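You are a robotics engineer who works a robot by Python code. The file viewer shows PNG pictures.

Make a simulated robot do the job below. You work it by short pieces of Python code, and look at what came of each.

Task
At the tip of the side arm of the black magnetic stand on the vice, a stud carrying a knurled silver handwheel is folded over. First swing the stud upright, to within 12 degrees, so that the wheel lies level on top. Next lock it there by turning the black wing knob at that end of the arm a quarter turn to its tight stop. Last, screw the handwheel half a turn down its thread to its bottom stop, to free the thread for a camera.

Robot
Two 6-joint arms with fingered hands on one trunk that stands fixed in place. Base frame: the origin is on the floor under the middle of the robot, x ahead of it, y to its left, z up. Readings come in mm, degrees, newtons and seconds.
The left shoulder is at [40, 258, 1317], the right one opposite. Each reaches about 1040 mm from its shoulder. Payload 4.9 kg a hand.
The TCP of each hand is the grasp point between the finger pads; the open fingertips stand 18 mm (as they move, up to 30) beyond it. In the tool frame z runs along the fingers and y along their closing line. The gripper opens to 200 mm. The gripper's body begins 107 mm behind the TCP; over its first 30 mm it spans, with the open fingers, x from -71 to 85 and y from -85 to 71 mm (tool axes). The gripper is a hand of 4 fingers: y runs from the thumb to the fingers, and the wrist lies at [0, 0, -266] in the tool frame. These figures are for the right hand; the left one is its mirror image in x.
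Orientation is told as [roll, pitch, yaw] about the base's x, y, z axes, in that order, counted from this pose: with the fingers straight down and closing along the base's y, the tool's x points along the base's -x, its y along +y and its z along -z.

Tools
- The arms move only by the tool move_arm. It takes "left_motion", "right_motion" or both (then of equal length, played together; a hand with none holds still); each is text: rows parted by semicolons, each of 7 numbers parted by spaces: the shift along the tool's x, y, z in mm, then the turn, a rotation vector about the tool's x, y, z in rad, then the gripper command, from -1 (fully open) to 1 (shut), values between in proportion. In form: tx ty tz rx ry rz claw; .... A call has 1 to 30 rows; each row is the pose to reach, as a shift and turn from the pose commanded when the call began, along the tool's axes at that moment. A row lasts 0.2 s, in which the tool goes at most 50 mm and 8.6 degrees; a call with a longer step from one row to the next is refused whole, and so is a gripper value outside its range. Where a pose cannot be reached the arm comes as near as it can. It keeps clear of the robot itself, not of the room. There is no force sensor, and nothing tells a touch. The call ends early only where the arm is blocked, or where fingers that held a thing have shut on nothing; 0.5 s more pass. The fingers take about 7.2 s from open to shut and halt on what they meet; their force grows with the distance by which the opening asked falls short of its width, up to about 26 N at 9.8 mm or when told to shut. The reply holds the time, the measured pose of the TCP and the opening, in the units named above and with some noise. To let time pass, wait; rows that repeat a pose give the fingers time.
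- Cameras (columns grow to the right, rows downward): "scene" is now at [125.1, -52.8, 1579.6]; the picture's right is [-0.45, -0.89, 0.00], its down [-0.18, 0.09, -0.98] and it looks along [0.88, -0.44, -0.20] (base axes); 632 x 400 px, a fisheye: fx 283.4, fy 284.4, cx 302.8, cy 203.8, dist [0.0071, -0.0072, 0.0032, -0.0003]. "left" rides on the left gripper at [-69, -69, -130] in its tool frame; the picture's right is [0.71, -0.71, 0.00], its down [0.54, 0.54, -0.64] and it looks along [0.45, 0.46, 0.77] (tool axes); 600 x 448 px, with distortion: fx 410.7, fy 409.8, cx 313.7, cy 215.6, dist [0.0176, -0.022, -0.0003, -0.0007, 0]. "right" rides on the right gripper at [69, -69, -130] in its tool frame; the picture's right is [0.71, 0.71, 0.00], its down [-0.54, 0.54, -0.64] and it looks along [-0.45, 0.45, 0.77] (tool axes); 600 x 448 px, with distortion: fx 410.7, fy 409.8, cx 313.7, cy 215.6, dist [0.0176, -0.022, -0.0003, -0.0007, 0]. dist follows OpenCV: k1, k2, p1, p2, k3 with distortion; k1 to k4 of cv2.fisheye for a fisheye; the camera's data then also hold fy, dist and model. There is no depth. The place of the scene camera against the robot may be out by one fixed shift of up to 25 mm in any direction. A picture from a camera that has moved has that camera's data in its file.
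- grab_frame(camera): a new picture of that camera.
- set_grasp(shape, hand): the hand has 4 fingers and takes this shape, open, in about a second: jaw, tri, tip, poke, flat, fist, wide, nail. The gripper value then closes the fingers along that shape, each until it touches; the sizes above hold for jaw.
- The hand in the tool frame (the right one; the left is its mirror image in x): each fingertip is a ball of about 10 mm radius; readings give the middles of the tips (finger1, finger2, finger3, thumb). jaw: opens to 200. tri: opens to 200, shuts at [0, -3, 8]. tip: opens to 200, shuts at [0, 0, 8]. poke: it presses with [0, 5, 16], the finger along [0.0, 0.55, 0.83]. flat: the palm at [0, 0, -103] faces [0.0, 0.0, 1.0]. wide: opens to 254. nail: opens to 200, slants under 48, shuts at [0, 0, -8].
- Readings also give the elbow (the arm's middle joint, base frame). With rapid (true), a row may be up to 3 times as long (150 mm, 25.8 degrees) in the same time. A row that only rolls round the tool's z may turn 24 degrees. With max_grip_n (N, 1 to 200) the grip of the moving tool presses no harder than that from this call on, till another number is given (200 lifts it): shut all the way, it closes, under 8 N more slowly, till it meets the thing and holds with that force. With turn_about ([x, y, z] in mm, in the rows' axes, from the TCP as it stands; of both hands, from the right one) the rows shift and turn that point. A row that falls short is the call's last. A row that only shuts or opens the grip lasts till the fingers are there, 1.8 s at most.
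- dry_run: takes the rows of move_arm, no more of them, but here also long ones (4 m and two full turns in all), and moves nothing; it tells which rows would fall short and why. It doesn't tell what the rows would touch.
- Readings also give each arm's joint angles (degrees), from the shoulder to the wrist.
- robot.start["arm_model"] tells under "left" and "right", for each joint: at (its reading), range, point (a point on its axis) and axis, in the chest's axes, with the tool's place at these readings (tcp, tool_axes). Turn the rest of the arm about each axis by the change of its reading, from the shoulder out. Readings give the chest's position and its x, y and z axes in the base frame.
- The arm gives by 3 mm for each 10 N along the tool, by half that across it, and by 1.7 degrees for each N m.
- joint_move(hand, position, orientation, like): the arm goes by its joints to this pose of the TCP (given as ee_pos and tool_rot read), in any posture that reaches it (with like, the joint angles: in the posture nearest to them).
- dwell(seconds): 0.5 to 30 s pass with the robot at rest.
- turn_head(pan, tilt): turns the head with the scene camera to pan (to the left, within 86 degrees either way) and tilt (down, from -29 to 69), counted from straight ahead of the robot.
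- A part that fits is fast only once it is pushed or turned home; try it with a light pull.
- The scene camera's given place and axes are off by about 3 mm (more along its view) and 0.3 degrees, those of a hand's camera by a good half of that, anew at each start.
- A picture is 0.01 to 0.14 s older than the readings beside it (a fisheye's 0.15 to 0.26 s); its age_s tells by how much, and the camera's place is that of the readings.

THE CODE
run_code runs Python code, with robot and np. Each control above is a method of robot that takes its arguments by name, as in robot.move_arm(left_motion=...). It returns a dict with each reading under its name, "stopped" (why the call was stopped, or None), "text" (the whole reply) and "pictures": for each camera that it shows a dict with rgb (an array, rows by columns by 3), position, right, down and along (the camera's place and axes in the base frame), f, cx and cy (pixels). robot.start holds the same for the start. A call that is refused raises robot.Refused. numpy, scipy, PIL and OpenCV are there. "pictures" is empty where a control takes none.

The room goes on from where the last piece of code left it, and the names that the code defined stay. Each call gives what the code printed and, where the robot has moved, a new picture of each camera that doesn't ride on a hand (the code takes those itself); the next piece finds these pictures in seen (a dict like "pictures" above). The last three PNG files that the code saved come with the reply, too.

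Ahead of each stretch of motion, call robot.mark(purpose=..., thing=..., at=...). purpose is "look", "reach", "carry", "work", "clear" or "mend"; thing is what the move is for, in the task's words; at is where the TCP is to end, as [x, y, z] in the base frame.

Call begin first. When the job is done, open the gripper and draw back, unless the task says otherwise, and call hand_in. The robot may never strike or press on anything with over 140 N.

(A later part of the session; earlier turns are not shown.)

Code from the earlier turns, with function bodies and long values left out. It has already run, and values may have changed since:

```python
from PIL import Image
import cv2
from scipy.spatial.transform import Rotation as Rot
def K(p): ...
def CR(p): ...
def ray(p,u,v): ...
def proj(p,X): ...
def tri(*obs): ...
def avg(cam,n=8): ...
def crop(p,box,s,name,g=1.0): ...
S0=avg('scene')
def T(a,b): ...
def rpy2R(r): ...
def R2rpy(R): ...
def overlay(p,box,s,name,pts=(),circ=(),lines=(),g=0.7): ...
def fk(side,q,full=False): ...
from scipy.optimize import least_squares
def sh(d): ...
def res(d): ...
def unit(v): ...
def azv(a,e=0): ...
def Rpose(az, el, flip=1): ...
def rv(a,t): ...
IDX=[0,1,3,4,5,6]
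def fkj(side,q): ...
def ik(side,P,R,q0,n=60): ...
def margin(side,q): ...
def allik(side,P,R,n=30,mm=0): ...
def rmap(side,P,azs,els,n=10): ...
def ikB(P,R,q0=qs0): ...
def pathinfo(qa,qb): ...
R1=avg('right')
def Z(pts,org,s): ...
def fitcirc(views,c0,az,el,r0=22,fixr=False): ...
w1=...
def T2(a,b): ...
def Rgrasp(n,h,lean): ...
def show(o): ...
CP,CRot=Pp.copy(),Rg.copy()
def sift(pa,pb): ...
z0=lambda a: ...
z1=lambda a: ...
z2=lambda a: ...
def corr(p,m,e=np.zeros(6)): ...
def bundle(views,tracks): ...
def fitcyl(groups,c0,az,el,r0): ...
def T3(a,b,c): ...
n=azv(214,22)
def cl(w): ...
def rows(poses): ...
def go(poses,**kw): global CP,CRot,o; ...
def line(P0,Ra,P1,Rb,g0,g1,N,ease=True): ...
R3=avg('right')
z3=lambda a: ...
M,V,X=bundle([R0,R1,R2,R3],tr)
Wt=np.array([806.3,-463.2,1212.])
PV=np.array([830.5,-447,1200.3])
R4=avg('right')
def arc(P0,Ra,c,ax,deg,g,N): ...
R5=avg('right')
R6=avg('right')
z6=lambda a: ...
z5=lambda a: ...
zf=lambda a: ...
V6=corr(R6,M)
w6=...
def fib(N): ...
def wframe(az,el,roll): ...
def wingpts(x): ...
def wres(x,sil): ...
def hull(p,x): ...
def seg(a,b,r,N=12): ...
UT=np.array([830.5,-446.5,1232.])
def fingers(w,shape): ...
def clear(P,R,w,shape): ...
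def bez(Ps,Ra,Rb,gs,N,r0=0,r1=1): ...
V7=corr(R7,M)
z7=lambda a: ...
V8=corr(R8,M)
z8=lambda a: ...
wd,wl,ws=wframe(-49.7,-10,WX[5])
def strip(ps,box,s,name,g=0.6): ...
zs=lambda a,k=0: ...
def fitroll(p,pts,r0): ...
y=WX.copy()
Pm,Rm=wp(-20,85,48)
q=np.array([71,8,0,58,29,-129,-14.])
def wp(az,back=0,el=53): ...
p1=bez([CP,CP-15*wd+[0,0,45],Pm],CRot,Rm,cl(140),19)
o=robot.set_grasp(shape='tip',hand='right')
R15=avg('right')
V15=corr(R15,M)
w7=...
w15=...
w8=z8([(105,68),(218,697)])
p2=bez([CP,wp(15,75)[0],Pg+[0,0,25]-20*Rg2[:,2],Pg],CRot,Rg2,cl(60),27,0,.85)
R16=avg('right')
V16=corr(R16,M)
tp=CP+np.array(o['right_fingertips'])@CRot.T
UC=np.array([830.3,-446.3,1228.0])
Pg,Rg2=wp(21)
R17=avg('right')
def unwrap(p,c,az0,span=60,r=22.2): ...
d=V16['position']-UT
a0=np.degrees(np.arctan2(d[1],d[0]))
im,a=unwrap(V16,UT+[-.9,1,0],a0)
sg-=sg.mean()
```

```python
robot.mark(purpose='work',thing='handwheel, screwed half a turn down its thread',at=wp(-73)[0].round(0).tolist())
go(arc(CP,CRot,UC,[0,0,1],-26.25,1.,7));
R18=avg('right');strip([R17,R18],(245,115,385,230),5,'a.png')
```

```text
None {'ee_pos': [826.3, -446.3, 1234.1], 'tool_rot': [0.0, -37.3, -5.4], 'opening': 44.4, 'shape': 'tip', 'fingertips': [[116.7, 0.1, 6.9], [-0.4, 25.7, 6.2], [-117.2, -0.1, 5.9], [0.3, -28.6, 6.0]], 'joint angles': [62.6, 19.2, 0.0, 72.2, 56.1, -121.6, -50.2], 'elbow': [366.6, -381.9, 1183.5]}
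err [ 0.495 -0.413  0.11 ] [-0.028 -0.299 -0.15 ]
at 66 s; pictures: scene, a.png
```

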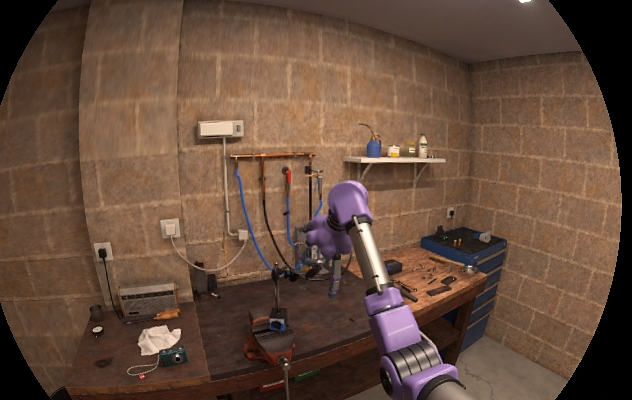

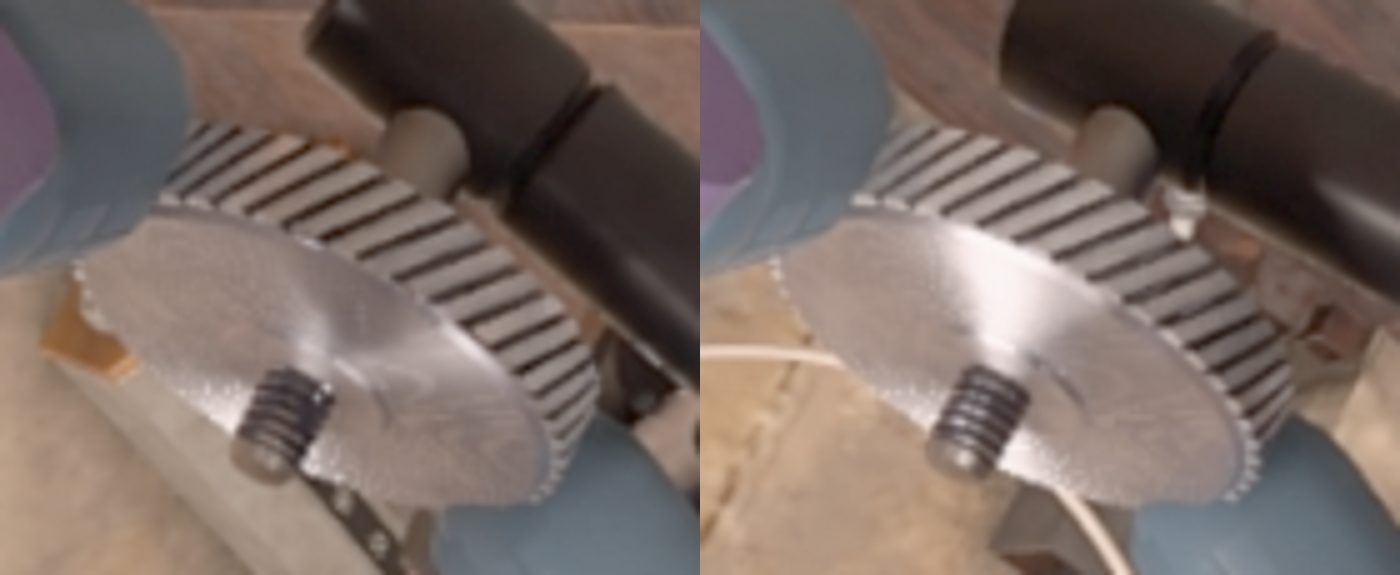

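```python
go(arc(CP,CRot,UC,[0,0,1],-67.5,1.,15));
R19=avg('right');strip([R17,R19],(245,115,385,230),5,'a.png');crop(R19,(0,0,600,448),2,'b.png',0.6)
```

```text
None {'ee_pos': [828.8, -444.4, 1233.1], 'tool_rot': [0.1, -37.1, -73.0], 'opening': 42.5, 'shape': 'tip', 'fingertips': [[115.9, 0.1, 6.0], [-0.5, 27.6, 6.7], [-117.2, -0.1, 5.9], [0.3, -28.6, 6.0]], 'joint angles': [81.2, 2.6, 0.0, 36.2, 9.5, -125.8, 12.9], 'elbow': [410.5, -277.4, 1290.1]}
err [-0.162 -2.411 -0.89 ] [-0.072 -0.106 -0.19 ]
at 69 s; pictures: scene, a.png, b.png
```

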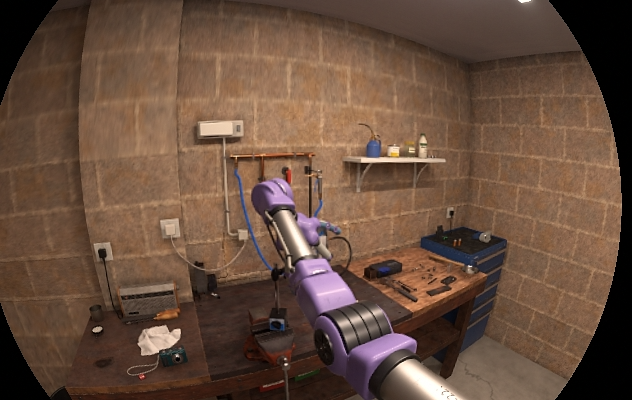

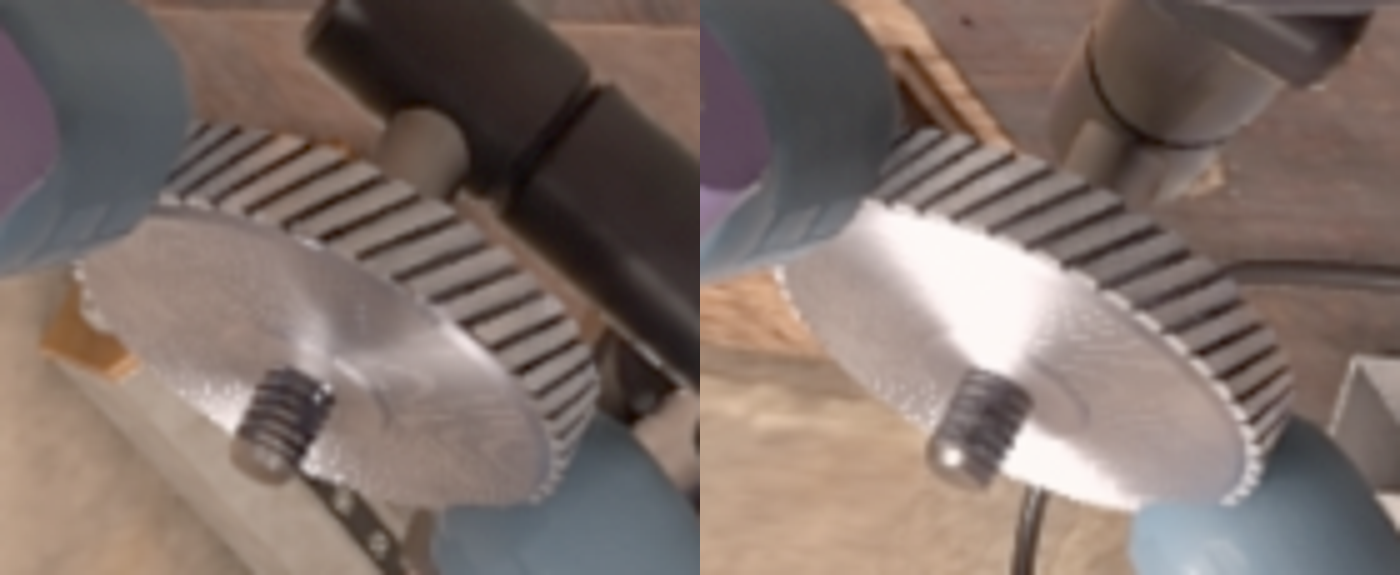

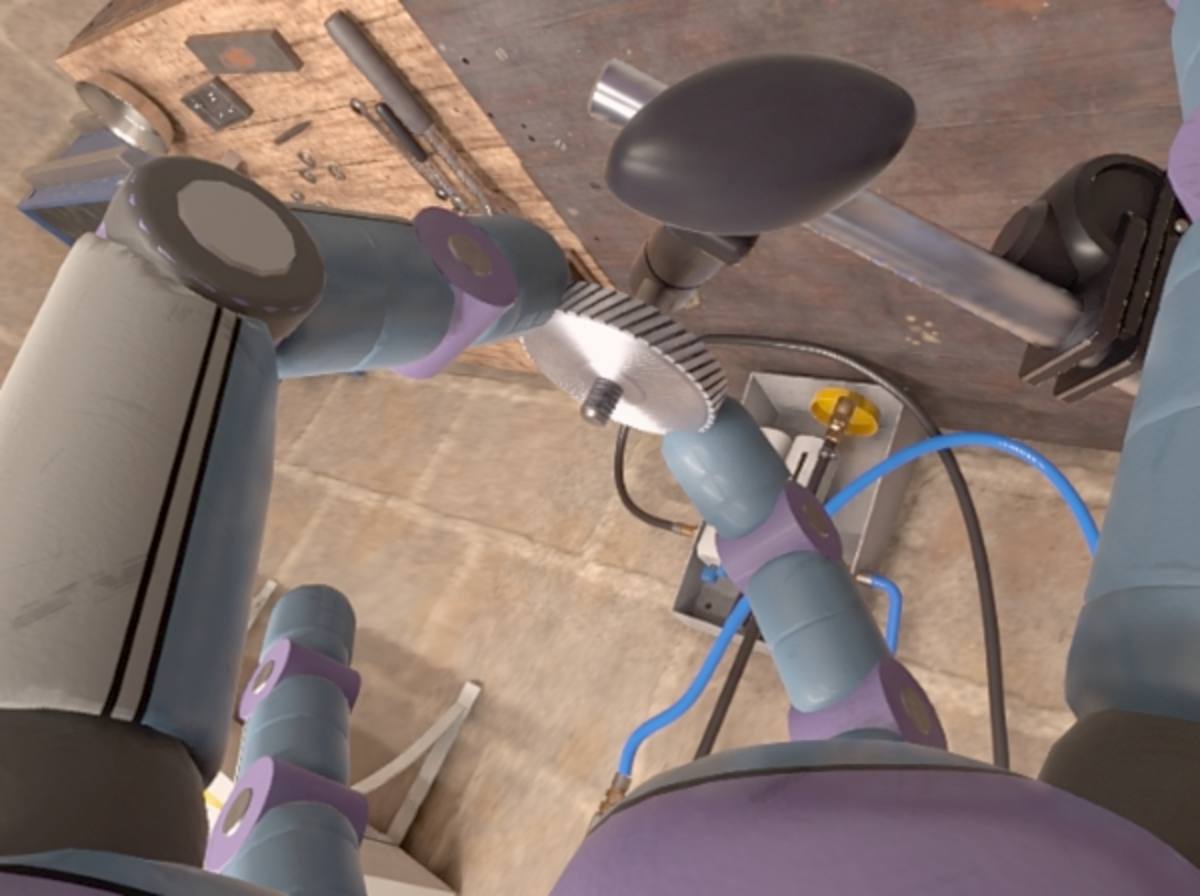

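```python
robot.mark(purpose='reach',thing='handwheel, new grip for the second quarter turn',at=wp(24)[0].round(0).tolist())
back=arc(CP,CRot,UC,[0,0,1],96.75,cl(60),16)
go([(CP,CRot,cl(60))]+back);
R20=avg('right')
go([(CP,CRot,1.)],max_grip_n=14);
R21=avg('right');strip([R20,R21],(245,115,385,230),5,'a.png')
```

```text
None {'ee_pos': [825.8, -447.6, 1235.0], 'tool_rot': [-0.1, -37.4, 24.2], 'opening': 59.5, 'shape': 'tip', 'fingertips': [[147.0, -0.2, -13.5], [0.6, 39.4, 7.5], [-146.1, -0.1, -13.0], [-0.3, -40.0, 9.0]], 'joint angles': [67.7, 25.2, 0.0, 60.2, 77.1, -121.7, -78.5], 'elbow': [363.3, -417.3, 1219.4]}
err [-0.377  0.536  1.01 ] [ 0.091 -0.398  0.14 ]
None {'ee_pos': [826.2, -447.3, 1234.7], 'tool_rot': [-0.1, -37.3, 24.1], 'opening': 36.8, 'shape': 'tip', 'fingertips': [[135.2, 0.4, -5.8], [0.1, 26.0, 7.5], [-133.0, 0.0, -3.9], [0.0, -28.7, 7.6]], 'joint angles': [67.6, 25.2, 0.0, 60.3, 76.9, -121.5, -78.4], 'elbow': [364.5, -416.3, 1216.3]}
err [0.023 0.836 0.71 ] [ 0.049 -0.306  0.04 ]
at 76 s; pictures: scene, a.png
```

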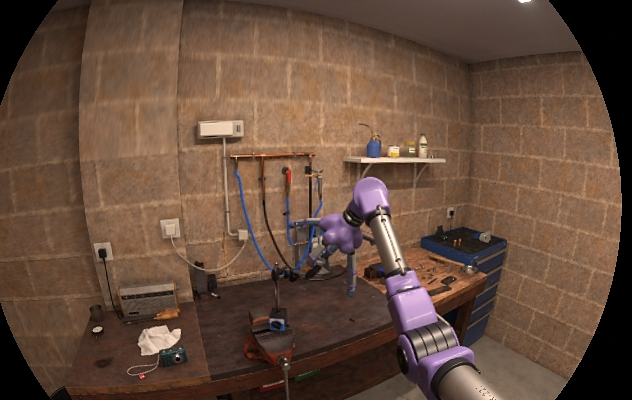

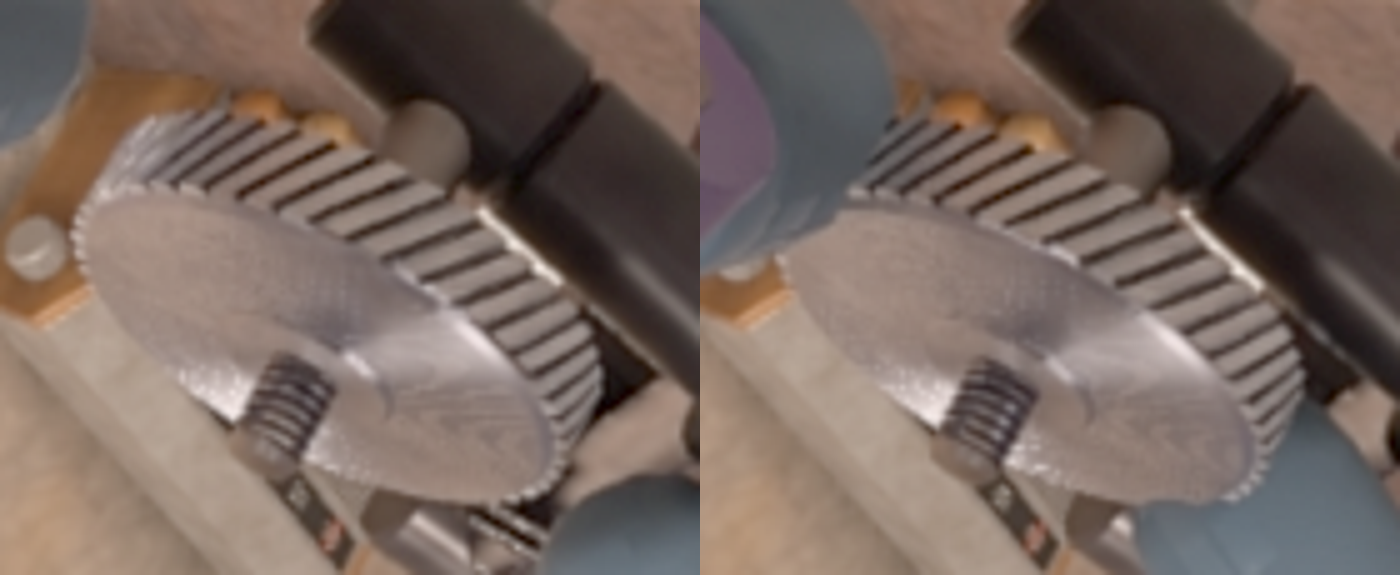

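```python
robot.mark(purpose='work',thing='handwheel, screwed down to its bottom stop',at=wp(-70)[0].round(0).tolist())
a_=arc(CP,CRot,UC,[0,0,1],-86.25,1.,19)
a_=[(P-[0,0,.8*(k+1)/19],R,g) for k,(P,R,g) in enumerate(a_)]
go(a_);
R22=avg('right');strip([R21,R22],(245,115,385,230),5,'a.png')
```

```text
None {'ee_pos': [828.1, -444.9, 1234.0], 'tool_rot': [0.3, -37.4, -62.6], 'opening': 35.6, 'shape': 'tip', 'fingertips': [[116.6, -0.1, 5.7], [0.3, 26.0, 7.8], [-115.2, 0.0, 6.3], [0.0, -28.7, 7.6]], 'joint angles': [74.0, 3.9, 0.0, 50.6, 14.1, -126.5, 1.2], 'elbow': [409.0, -284.7, 1246.8]}
err [-0.098 -2.594  0.81 ] [-0.244 -0.397 -0.169]
at 80 s; pictures: scene, a.png
```

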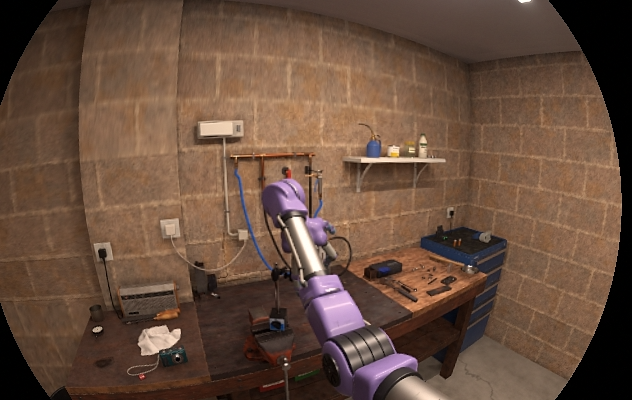

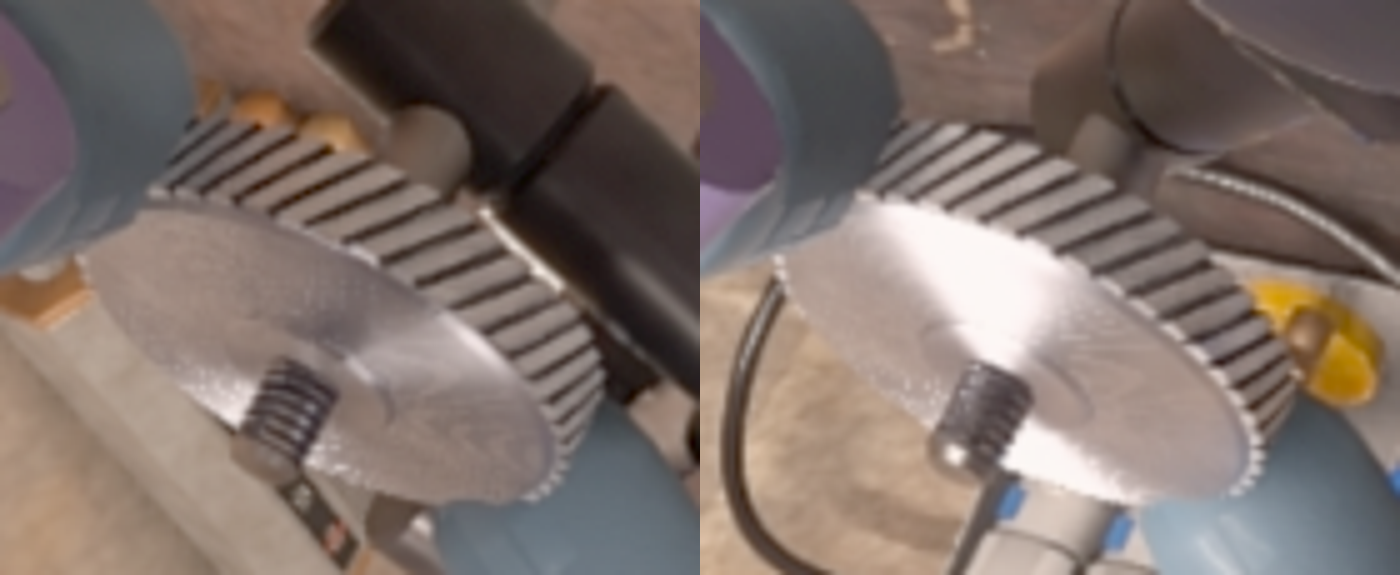

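```python
V22=corr(R22,M)
zt=lambda a,k=0:Z(np.array(a,float)-[700*k,0],(245,115),5)
o_,d_=ray(V22,*zt((1015,352),1));c22=o_+d_*(1230.8-o_[2])/d_[2];print(c22)
d=V22['position']-c22;a22=np.degrees(np.arctan2(d[1],d[0]))
def phase(p):
    q=dict(V22);q['rgb']=p['rgb'];im,a=unwrap(q,c22,a22,37.5)
    sg=im[55:80].astype(float).mean(2);sg-=sg.mean(1,keepdims=True)
    return (sg*np.hanning(len(a))*np.exp(-48j*np.radians(a))).mean(1)
def lag(p,q): return -np.degrees(np.angle((phase(q)*np.conj(phase(p))).sum()))/48
print('lags',lag(R17,R18),lag(R18,R19),lag(R21,R22))
prev=R22;seq=[R22]
for k in range(3):
    go(arc(CP,CRot,UC,[0,0,1],-3.3,1.,2));p=avg('right');L=lag(prev,p);print('lag',L);prev=p;seq.append(p)
    if abs(L)>2.6 and k>0:break
strip(seq[-3:],(245,115,385,230),3,'a.png')
```

```text
[ 826.193 -446.445 1230.8  ]
lags 0.2825429858868923 -2.605411182102919 -3.3171438621688654
None {'ee_pos': [828.5, -444.7, 1234.3], 'tool_rot': [0.3, -37.2, -65.5], 'opening': 36.1, 'shape': 'tip', 'fingertips': [[116.6, -0.1, 5.7], [1.9, 25.5, 7.1], [-115.2, 0.0, 6.3], [0.0, -28.7, 7.6]], 'joint angles': [75.7, 3.5, 0.0, 47.3, 12.7, -126.5, 4.4], 'elbow': [409.2, -282.3, 1258.3]}
err [ 0.068 -2.509  1.11 ] [-0.083 -0.301  0.231]
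lag 3.5154648523320837
None {'ee_pos': [829.7, -443.6, 1233.3], 'tool_rot': [0.3, -37.3, -68.7], 'opening': 36.3, 'shape': 'tip', 'fingertips': [[116.6, -0.1, 5.7], [1.9, 25.5, 7.1], [-115.2, 0.0, 6.3], [0.0, -28.7, 7.6]], 'joint angles': [77.6, 3.0, 0.0, 43.3, 11.3, -126.5, 7.9], 'elbow': [414.0, -277.5, 1270.3]}
err [ 1.029 -1.51   0.11 ] [-0.193 -0.332  0.331]
lag -3.3053238006991634
at 81 s; pictures: scene, a.png
```

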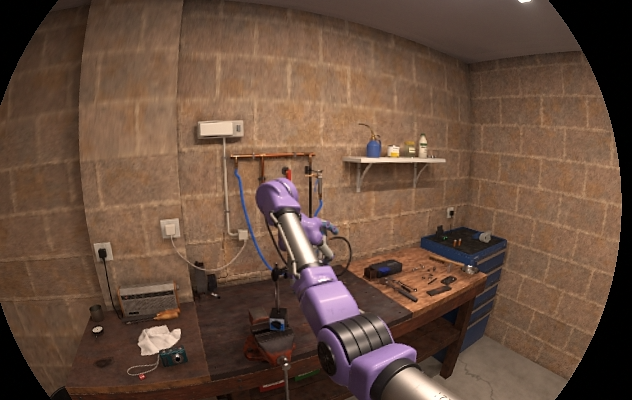

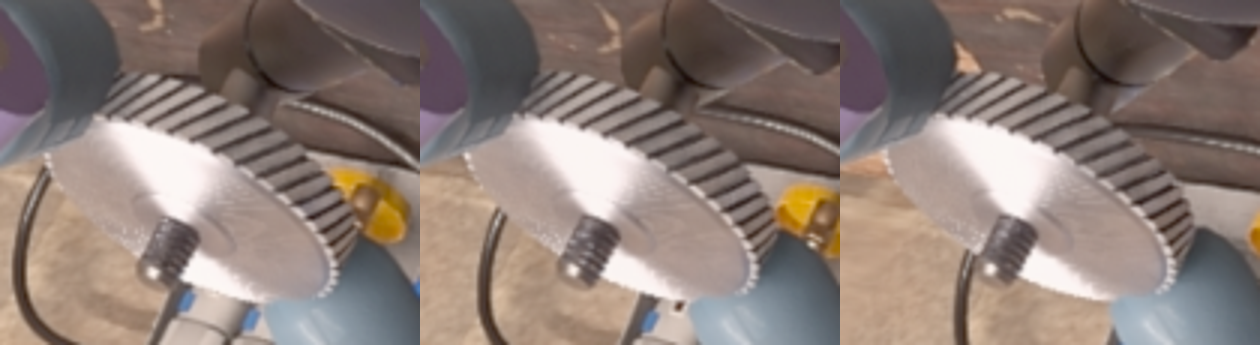

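```python
R23,R24=seq[1],seq[2]
def studstrip(ps,name,s=12):
    ims=[]
    for p in ps:
        a=np.radians(-23.5);c=np.array([300.3,198.5]);Mx=np.array([[np.cos(a),np.sin(a)],[-np.sin(a),np.cos(a)]])/s
        w,h=26*s,42*s;A=np.c_[Mx,c-Mx@[w/2,h/2]]
        ims.append(cv2.warpAffine(p['rgb'],A,(w,h),flags=cv2.INTER_CUBIC|cv2.WARP_INVERSE_MAP))
    im=np.vstack([np.hstack(ims[:4]),np.hstack(ims[4:])]);im=(255*(im/255.)**.7).astype(np.uint8);Image.fromarray(im).save(name)
studstrip([R16,R17,R18,R19,R20,R21,R22,R24],'a.png')
```

```text
at 81 s; pictures: a.png
```

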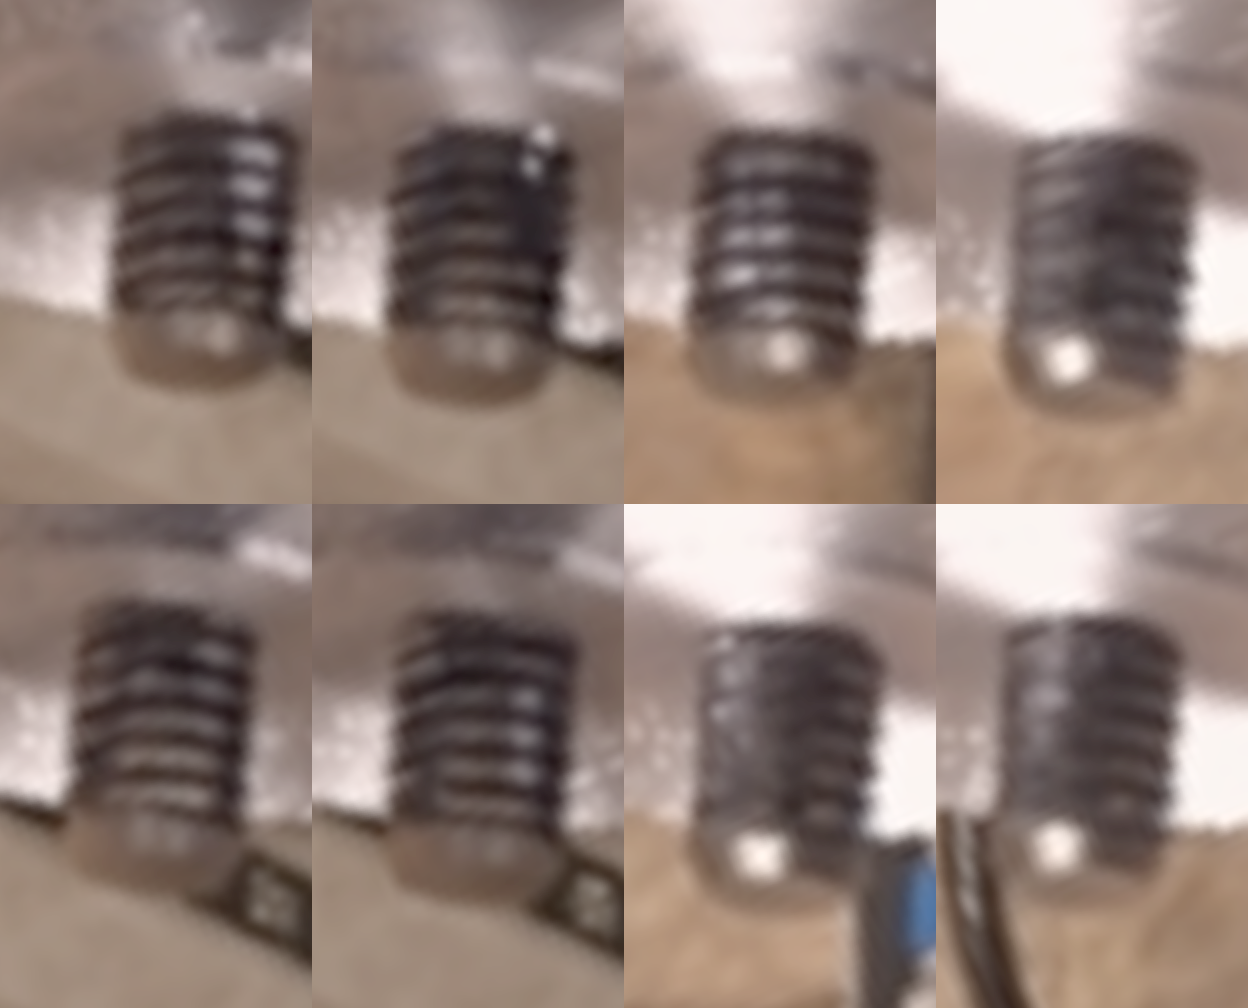

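```python
from scipy.ndimage import gaussian_filter1d as gf
def patch(p,s=12,W_=60,H_=100):
    a=np.radians(-26);c=np.array([300.3,198.5]);Mx=np.array([[np.cos(a),np.sin(a)],[-np.sin(a),np.cos(a)]])/s
    w,h=W_*s,H_*s;A=np.c_[Mx,c-Mx@[w/2,h/2]]
    return cv2.warpAffine(p['rgb'].astype(np.float32),A,(w,h),flags=cv2.INTER_LINEAR|cv2.WARP_INVERSE_MAP)[...,2]
def edge(pr,lo,hi):
    s=pr[lo:hi];m=(s[:8].mean()+s[-8:].mean())/2;k=np.where(np.diff(np.sign(s-m)))[0];return lo+k.mean()
for nm,p in(('R19',R19),('R22',R22),('R23',R23),('R24',R24)):
    im=patch(p);sub=np.clip(im[670:750,300:380]-170,0,None);yy,xx=np.mgrid[670:750,300:380];hy,hx=(sub*yy).sum()/sub.sum(),(sub*xx).sum()/sub.sum();x=int(hx)
    print(nm,round(hx,1),round(hy,1),'base',round(hy-edge(im[:,x-10:x+30].mean(1),430,520),1),'far edge',round(edge(im[:,x+140:x+200].mean(1),640,760)-hy,1),'near edge',round(hy-edge(im[:,x-100:x+40].mean(1),100,260),1))
```

```text
R19 342.1 708.2 base 228.2 far edge -23.2 near edge 526.2
R22 345.2 699.9 base 235.9 far edge -30.9 near edge 536.9
R23 341.3 690.3 base 234.3 far edge -28.3 near edge 539.3
R24 329.6 690.5 base 233.5 far edge -26.5 near edge 533.5
at 81 s; pictures: none, as the robot has not moved
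```

```python
def ring(p,c,nn,e1,r,dz,a):
    e2=np.cross(nn,e1);X=c+dz*nn+r*(np.outer(np.cos(np.radians(a)),e1)+np.outer(np.sin(np.radians(a)),e2))
    uv=proj(p,X).astype(np.float32);return cv2.remap(p['rgb'].astype(np.float32).mean(2),uv[None,:,0],uv[None,:,1],cv2.INTER_CUBIC)[0]
x,_=fitcirc([(V[1],w1)],Wt,214,22,22,True);nn=azv(*x[3:5]);e1=unit(-R1['down']-nn*(-R1['down']@nn));a=np.arange(25,335,.2)
sg=ring(V[1],x[:3],nn,e1,21.6,0,a);sg-=gf(sg,40)
print(sorted([(round(float(abs((sg*np.exp(1j*N*np.radians(a))).mean())),1),N) for N in range(30,70)])[-3:])
ims=[]
for p in(R16,R20,R24):
    ims.append(Image.fromarray((255*(p['rgb']/255.)**.7).astype(np.uint8)).crop((252,128,377,226)).resize((1000,784),Image.BICUBIC))
for im,nm in zip(ims,'abc'):im.save(nm+'.png')
```

```text
[(6.0, 45), (7.9, 48), (19.4, 46)]
at 81 s; pictures: a.png, b.png, c.png
```

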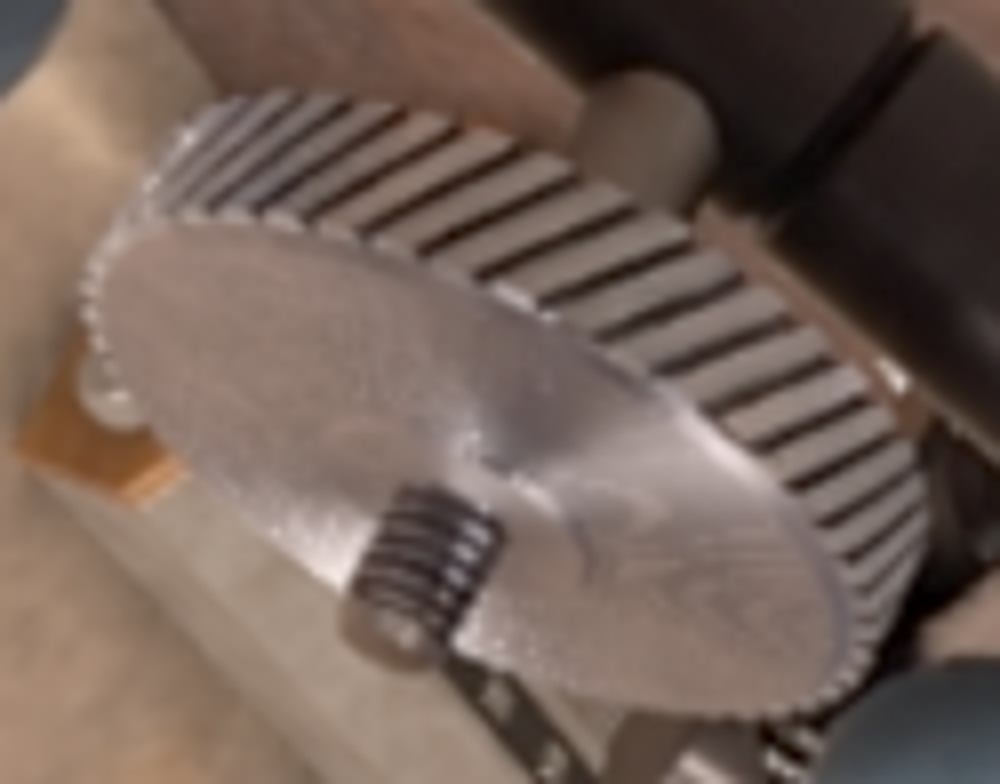

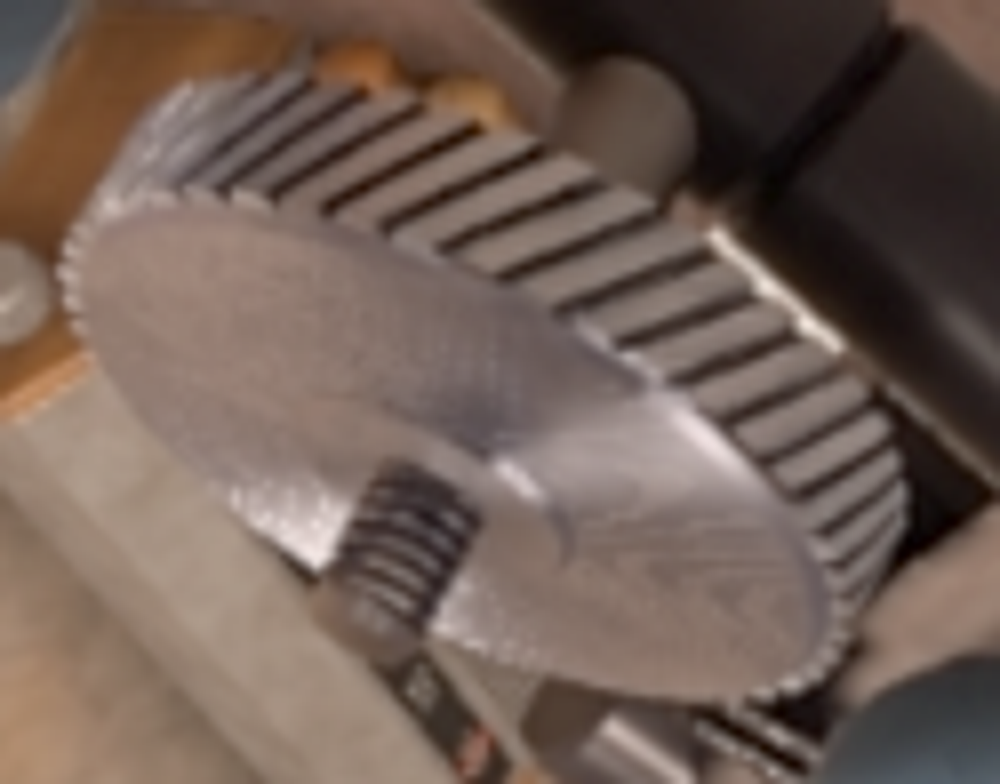

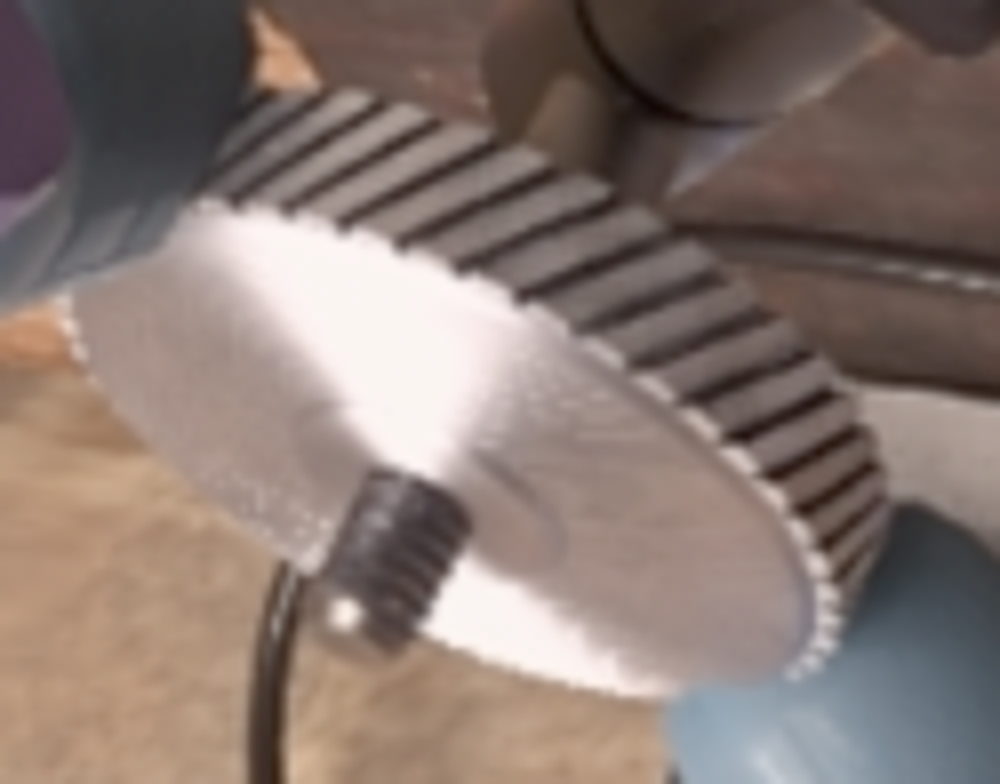

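```python
zk=lambda a:Z(a,(252,128),8);PT=360/46
def knurl(p,gr,ol):
    p=corr(p,M);gr=zk(gr);ol=zk(ol);d=p['position']-UT;a0=np.degrees(np.arctan2(d[1],d[0]))
    def pts(x,a):
        Q=Rot.from_rotvec([x[3],x[4],0],degrees=True).as_matrix();a=np.radians(a)
        return proj(p,x[:3]+22*np.c_[np.cos(a),np.sin(a),0*a]@Q.T)
    def res(x):
        C=pts(x,np.arange(0,360,.25));r=[]
        for u in ol:
            k=np.argmin(((C-u)**2).sum(1));t=unit(C[(k+1)%len(C)]-C[k-1]);v=u-C[k];r.append(t[0]*v[1]-t[1]*v[0])
        return np.r_[(pts(x,x[5]-PT*np.arange(len(gr)))-gr).ravel(),2*np.array(r)]
    s=least_squares(res,np.r_[UT,0,0,a0+45]);print(s.x,round(s.x[5]%PT,2),np.sqrt((s.fun**2).mean()).round(2))
knurl(R16,[(212,215),(256,217),(305,226),(361,239),(420,257),(479,281),(540,309),(598,341),(655,377),(706,415),(752,454),(791,492),(821,530)],[(80,300),(92,345),(190,465),(330,580),(500,672),(720,718),(810,703),(852,660)])
knurl(R20,[(184,195),(224,195),(272,202),(324,214),(382,233),(440,254),(501,281),(560,313),(617,347),(669,383),(718,422),(760,461),(794,499)],[(60,280),(72,330),(170,455),(315,568),(480,657),(700,703),(790,688),(833,645)])
knurl(R24,[(196,203),(241,205),(289,215),(341,230),(398,247),(456,273),(516,302),(574,336),(629,371),(678,406),(722,444),(760,482),(790,517)],[(58,300),(75,355),(170,465),(310,570),(480,658),(640,694),(790,678),(830,630)])
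```

```text
[ 831.466 -443.782 1230.134    0.148    0.368  -84.305] 1.78 0.47
[ 831.486 -444.931 1229.989    0.418   -0.265  -78.864] 7.22 0.37
[ 833.114 -449.608 1230.014   -0.447   -0.277  185.172] 5.17 0.38
at 81 s; pictures: none, as the robot has not moved
```

```python
for p,nm in zip((R3,R19,R22),'abc'):
    Image.fromarray((255*(p['rgb']/255.)**.7).astype(np.uint8)).crop((252,128,377,226)).resize((1000,784),Image.BICUBIC).save(nm+'.png')
print(lag(R16,R17),lag(R20,R21),lag(R3,R4),lag(R4,R5),lag(R5,R6))
```

```text
0.8697705950594803 -0.390865775958632 -0.5569202771513883 3.5362660972797553 0.12394031021314618
at 81 s; pictures: a.png, b.png, c.png
```

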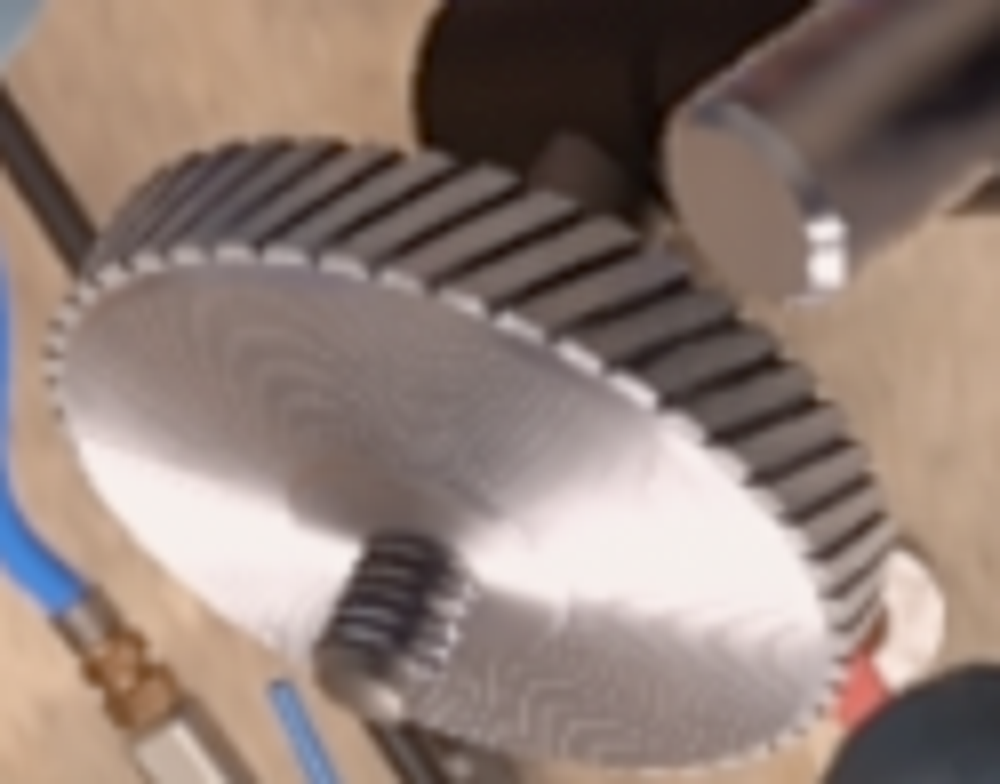

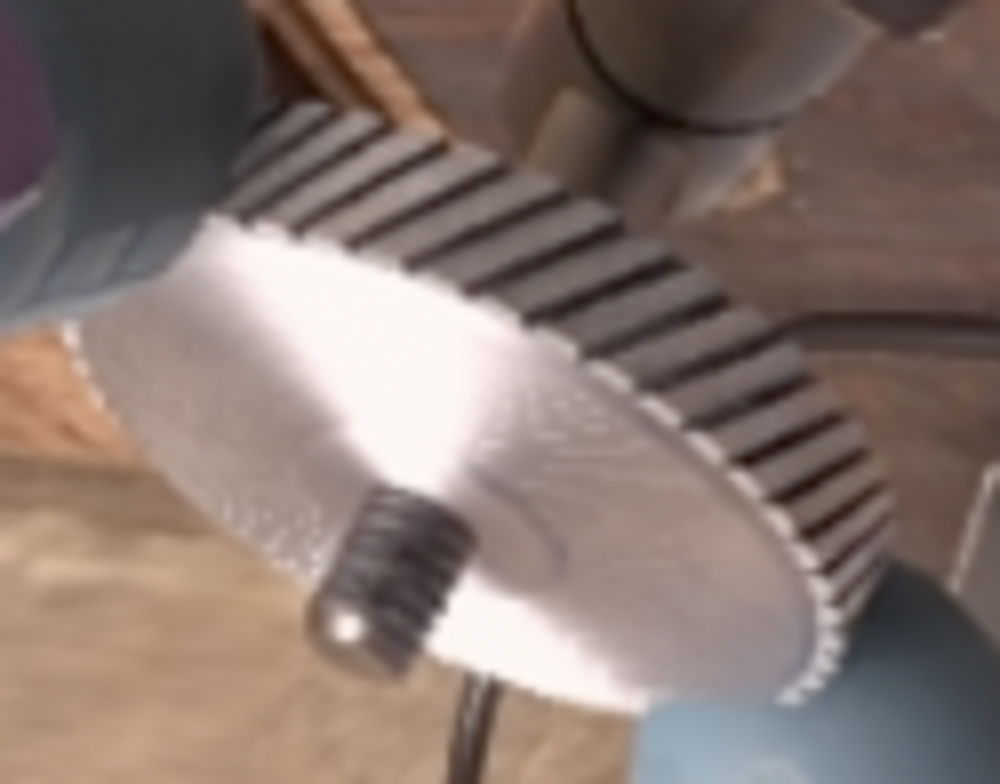

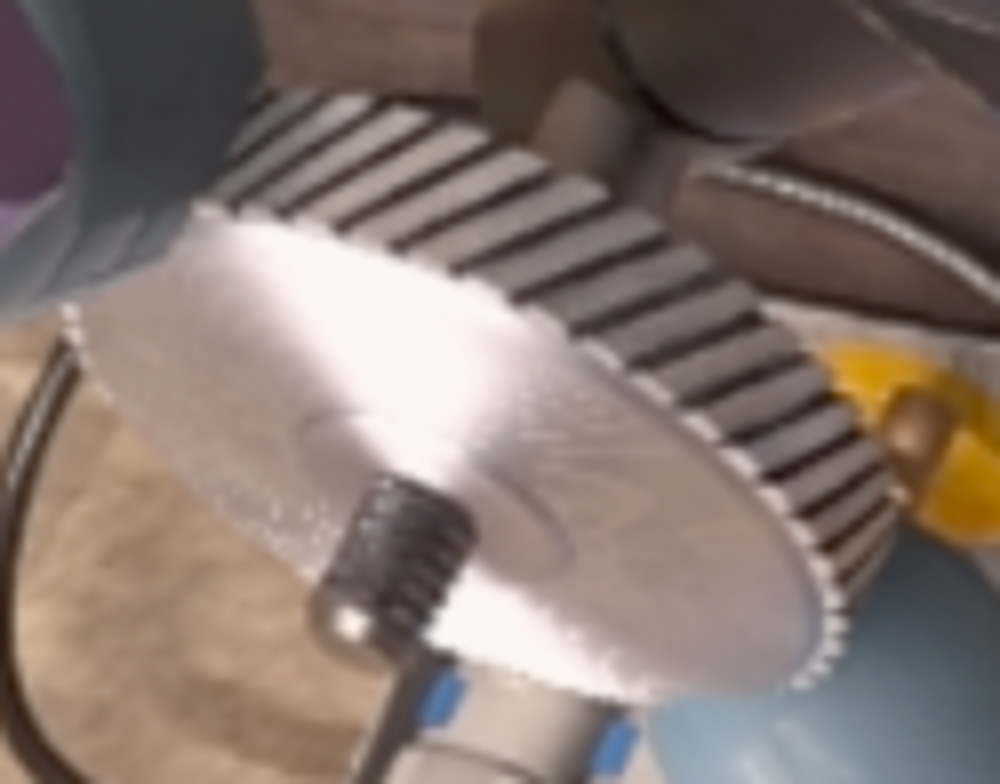

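```python
knurl(R19,[(203,217),(247,224),(296,234),(350,250),(407,270),(467,296),(526,325),(583,359),(637,394),(686,430),(728,466),(765,502),(794,538)],[(62,325),(80,375),(175,485),(305,578),(480,672),(640,710),(790,697),(837,640)])
knurl(R22,[(195,207),(240,208),(290,217),(343,230),(400,248),(458,272),(517,301),(574,333),(630,369),(680,405),(724,444),(762,481),(792,519)],[(63,320),(80,370),(175,478),(305,575),(480,665),(640,702),(790,685),(838,630)])
for ax in(azv(-50,-8),azv(-49.7,-10),azv(-49.7,-9)):
    a1=unit(n-ax*(n@ax));a2=unit(np.array([0,0,1.])-ax*ax[2]);Q=rv(ax,-np.arccos(a1@a2));print(Q@n)
    p=dict(R3);p['position']=PV+Q@(R3['position']-PV)
    for k in('right','down','along'):p[k]=Q@R3[k]
    knurl(p,[(208,254),(257,253),(313,260),(372,272),(431,290),(490,313),(549,340),(605,373),(659,408),(707,445),(750,484),(785,522),(813,560)],[(48,370),(58,420),(150,555),(290,670),(480,748),(670,772),(780,745),(830,685)])
```

```text
[ 832.418 -450.495 1230.099   -0.362    0.129  180.035] 0.03 0.4
[ 831.928 -450.57  1228.927   -1.016   -0.565  192.033] 4.21 0.39
[-0.006  0.007  1.   ]
[ 835.703 -447.639 1230.217   -0.851   -2.116  207.028] 3.55 0.37
[ 0.006 -0.007  1.   ]
[ 836.068 -447.845 1230.146   -0.017   -1.483  209.1  ] 5.62 0.37
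[-0.002  0.002  1.   ]
[ 835.839 -447.678 1230.193   -0.536   -1.891  208.16 ] 4.68 0.37
at 81 s; pictures: none, as the robot has not moved
```

```python
Pe=np.array([725,-400,1345.]);Re=Rpose(-35,45)
pe=bez([CP,CP-60*CRot[:,2]+[0,0,15],Pe],CRot,Re,-1.,18,0.15,1)
pe=[(P,R,cl(64) if k<4 else -1.) for k,(P,R,g) in enumerate(pe)]
print([min(clear(P,R,64+max(0,k-3)*5.6,'tip').values()) for k,(P,R,g) in enumerate(pe)],clear(Pe,Re,200,'tip'))
t_=robot.dry_run(right_motion=rows(pe))['text'];print(t_);assert 'every row' in t_
robot.mark(purpose='clear',thing='handwheel and magnetic stand',at=Pe.tolist())
go([(CP,CRot,cl(62))]+pe+[pe[-1]]);
R25=avg('right');V25=corr(R25,M);overlay(V25,(200,0,520,220),4,'a.png',pts=[PV,PV+[0,0,42],[785.5,-436,1201],[874.8,-329.1,1226.9]],circ=[(UT-[0,0,.6],[0,0,1],22)],lines=[hull(V25,y)],g=0.6)
S9=avg('scene');strip([S0,S9],(60,220,400,400),2,'b.png',0.7)
```

```text
[8, 8, 9, 12, 19, 27, 36, 45, 52, 61, 71, 82, 93, 102, 109, 114, 118, 121] {'wheel': 148, 'sleeve': 143, 'wing': 134, 'rod': 146, 'post': 122, 'pknob': 118, 'fine': 127, 'base': 256}
every row is in reach
right fingertips at the last pose, as now bent (base frame): [[661.0, -355.0, 1259.0], [743.0, -381.0, 1338.0], [795.0, -449.0, 1422.0], [713.0, -427.0, 1339.0]]
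None {'ee_pos': [724.9, -400.8, 1345.6], 'tool_rot': [0.0, -45.2, -34.9], 'opening': 198.8, 'shape': 'tip', 'fingertips': [[145.7, -0.2, -12.2], [-0.1, 110.8, 8.6], [-146.0, 0.1, -13.4], [-0.3, -110.3, 7.4]], 'joint angles': [63.2, 5.3, 0.0, 94.1, 45.0, -155.0, -9.4], 'elbow': [387.1, -290.4, 1176.6]}
err [-0.1 -0.8  0.6] [-0.115 -0.164  0.1  ]
at 86 s; pictures: scene, a.png, b.png
```

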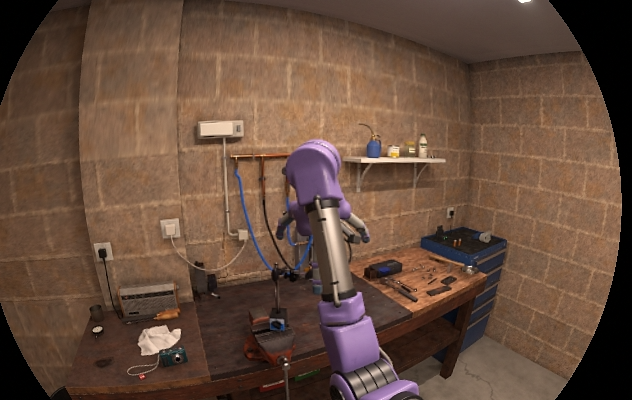

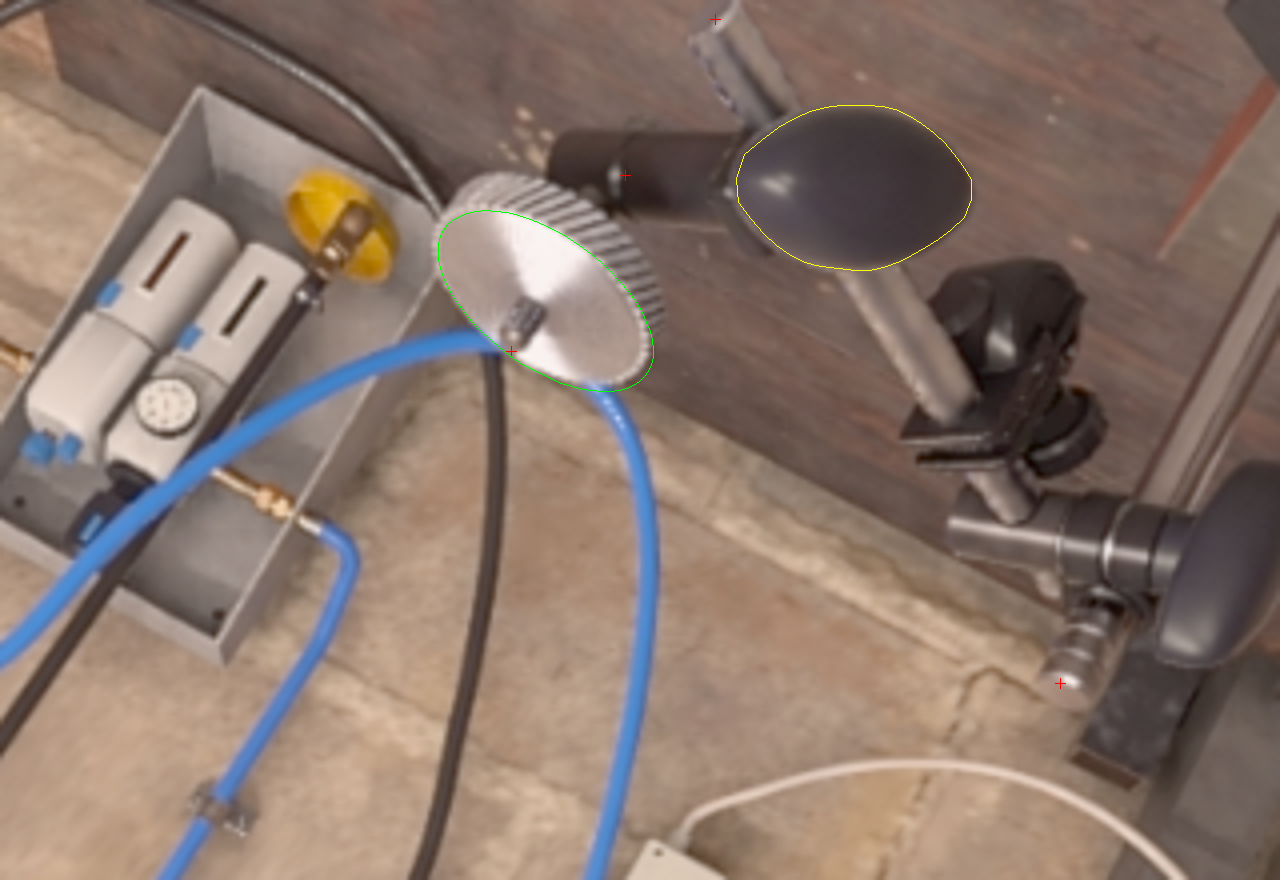

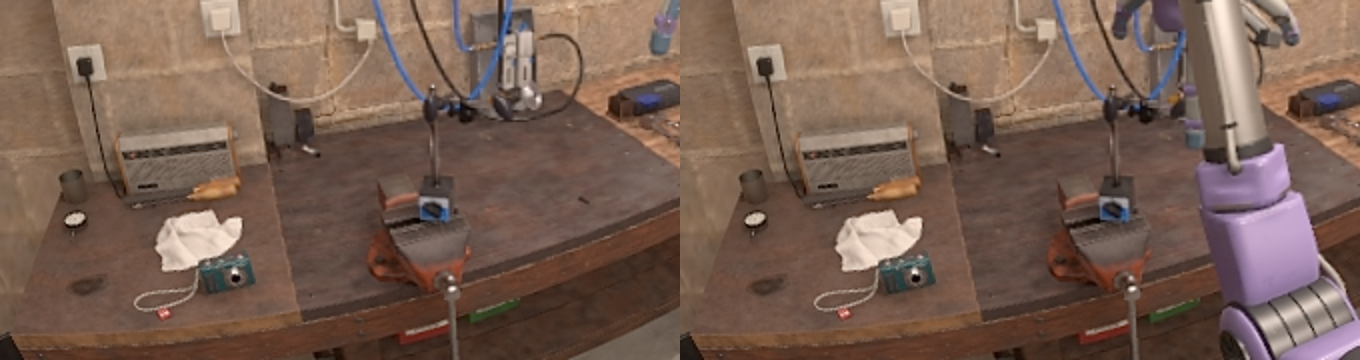

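```python
ze=lambda a:Z(a,(200,0),4)
x,e=fitcirc([(V25,ze([(434,250),(446,221),(487,208),(545,224),(600,262),(642,315),(651,352),(637,381),(603,389),(545,372),(485,330),(447,287)]))],UT,200,88,22,True);print(x,e)
nn=azv(*x[3:5]);e1=unit(np.array([1.,0,0])-nn*nn[0]);d=V25['position']-x[:3];a0=np.degrees(np.arctan2(d[1],d[0]))
def ph(p,c,nn):
    e1=unit(np.array([1.,0,0])-nn*nn[0]);d=p['position']-c;a=np.degrees(np.arctan2(d[1],d[0]))+np.arange(-40,40,.2)
    sg=ring(p,c,nn,e1,22,-3.5,a);sg-=sg.mean();return (-np.degrees(np.angle((sg*np.hanning(len(a))*np.exp(-46j*np.radians(a))).sum()))/46)%PT
print(ph(V25,x[:3],nn),ph(corr(R24,M),np.array([833.114,-449.608,1230.014]),Rot.from_rotvec([-.447,-.277,0],degrees=True).apply([0,0,1])))
print(fitroll(V25,ze([(737,185),(750,145),(800,114),(860,103),(920,120),(962,160),(972,190),(955,228),(900,262),(850,269),(795,255),(752,222)]),47))
```

```text
[ 827.487 -446.375 1232.894  165.831   91.271   22.   ] 0.15514735214562875
5.868983224083345 2.976625482332637
(array([ 0.038, -0.239, 47.829]), np.float64(0.3781520199287998))
at 86 s; pictures: none, as the robot has not moved
```

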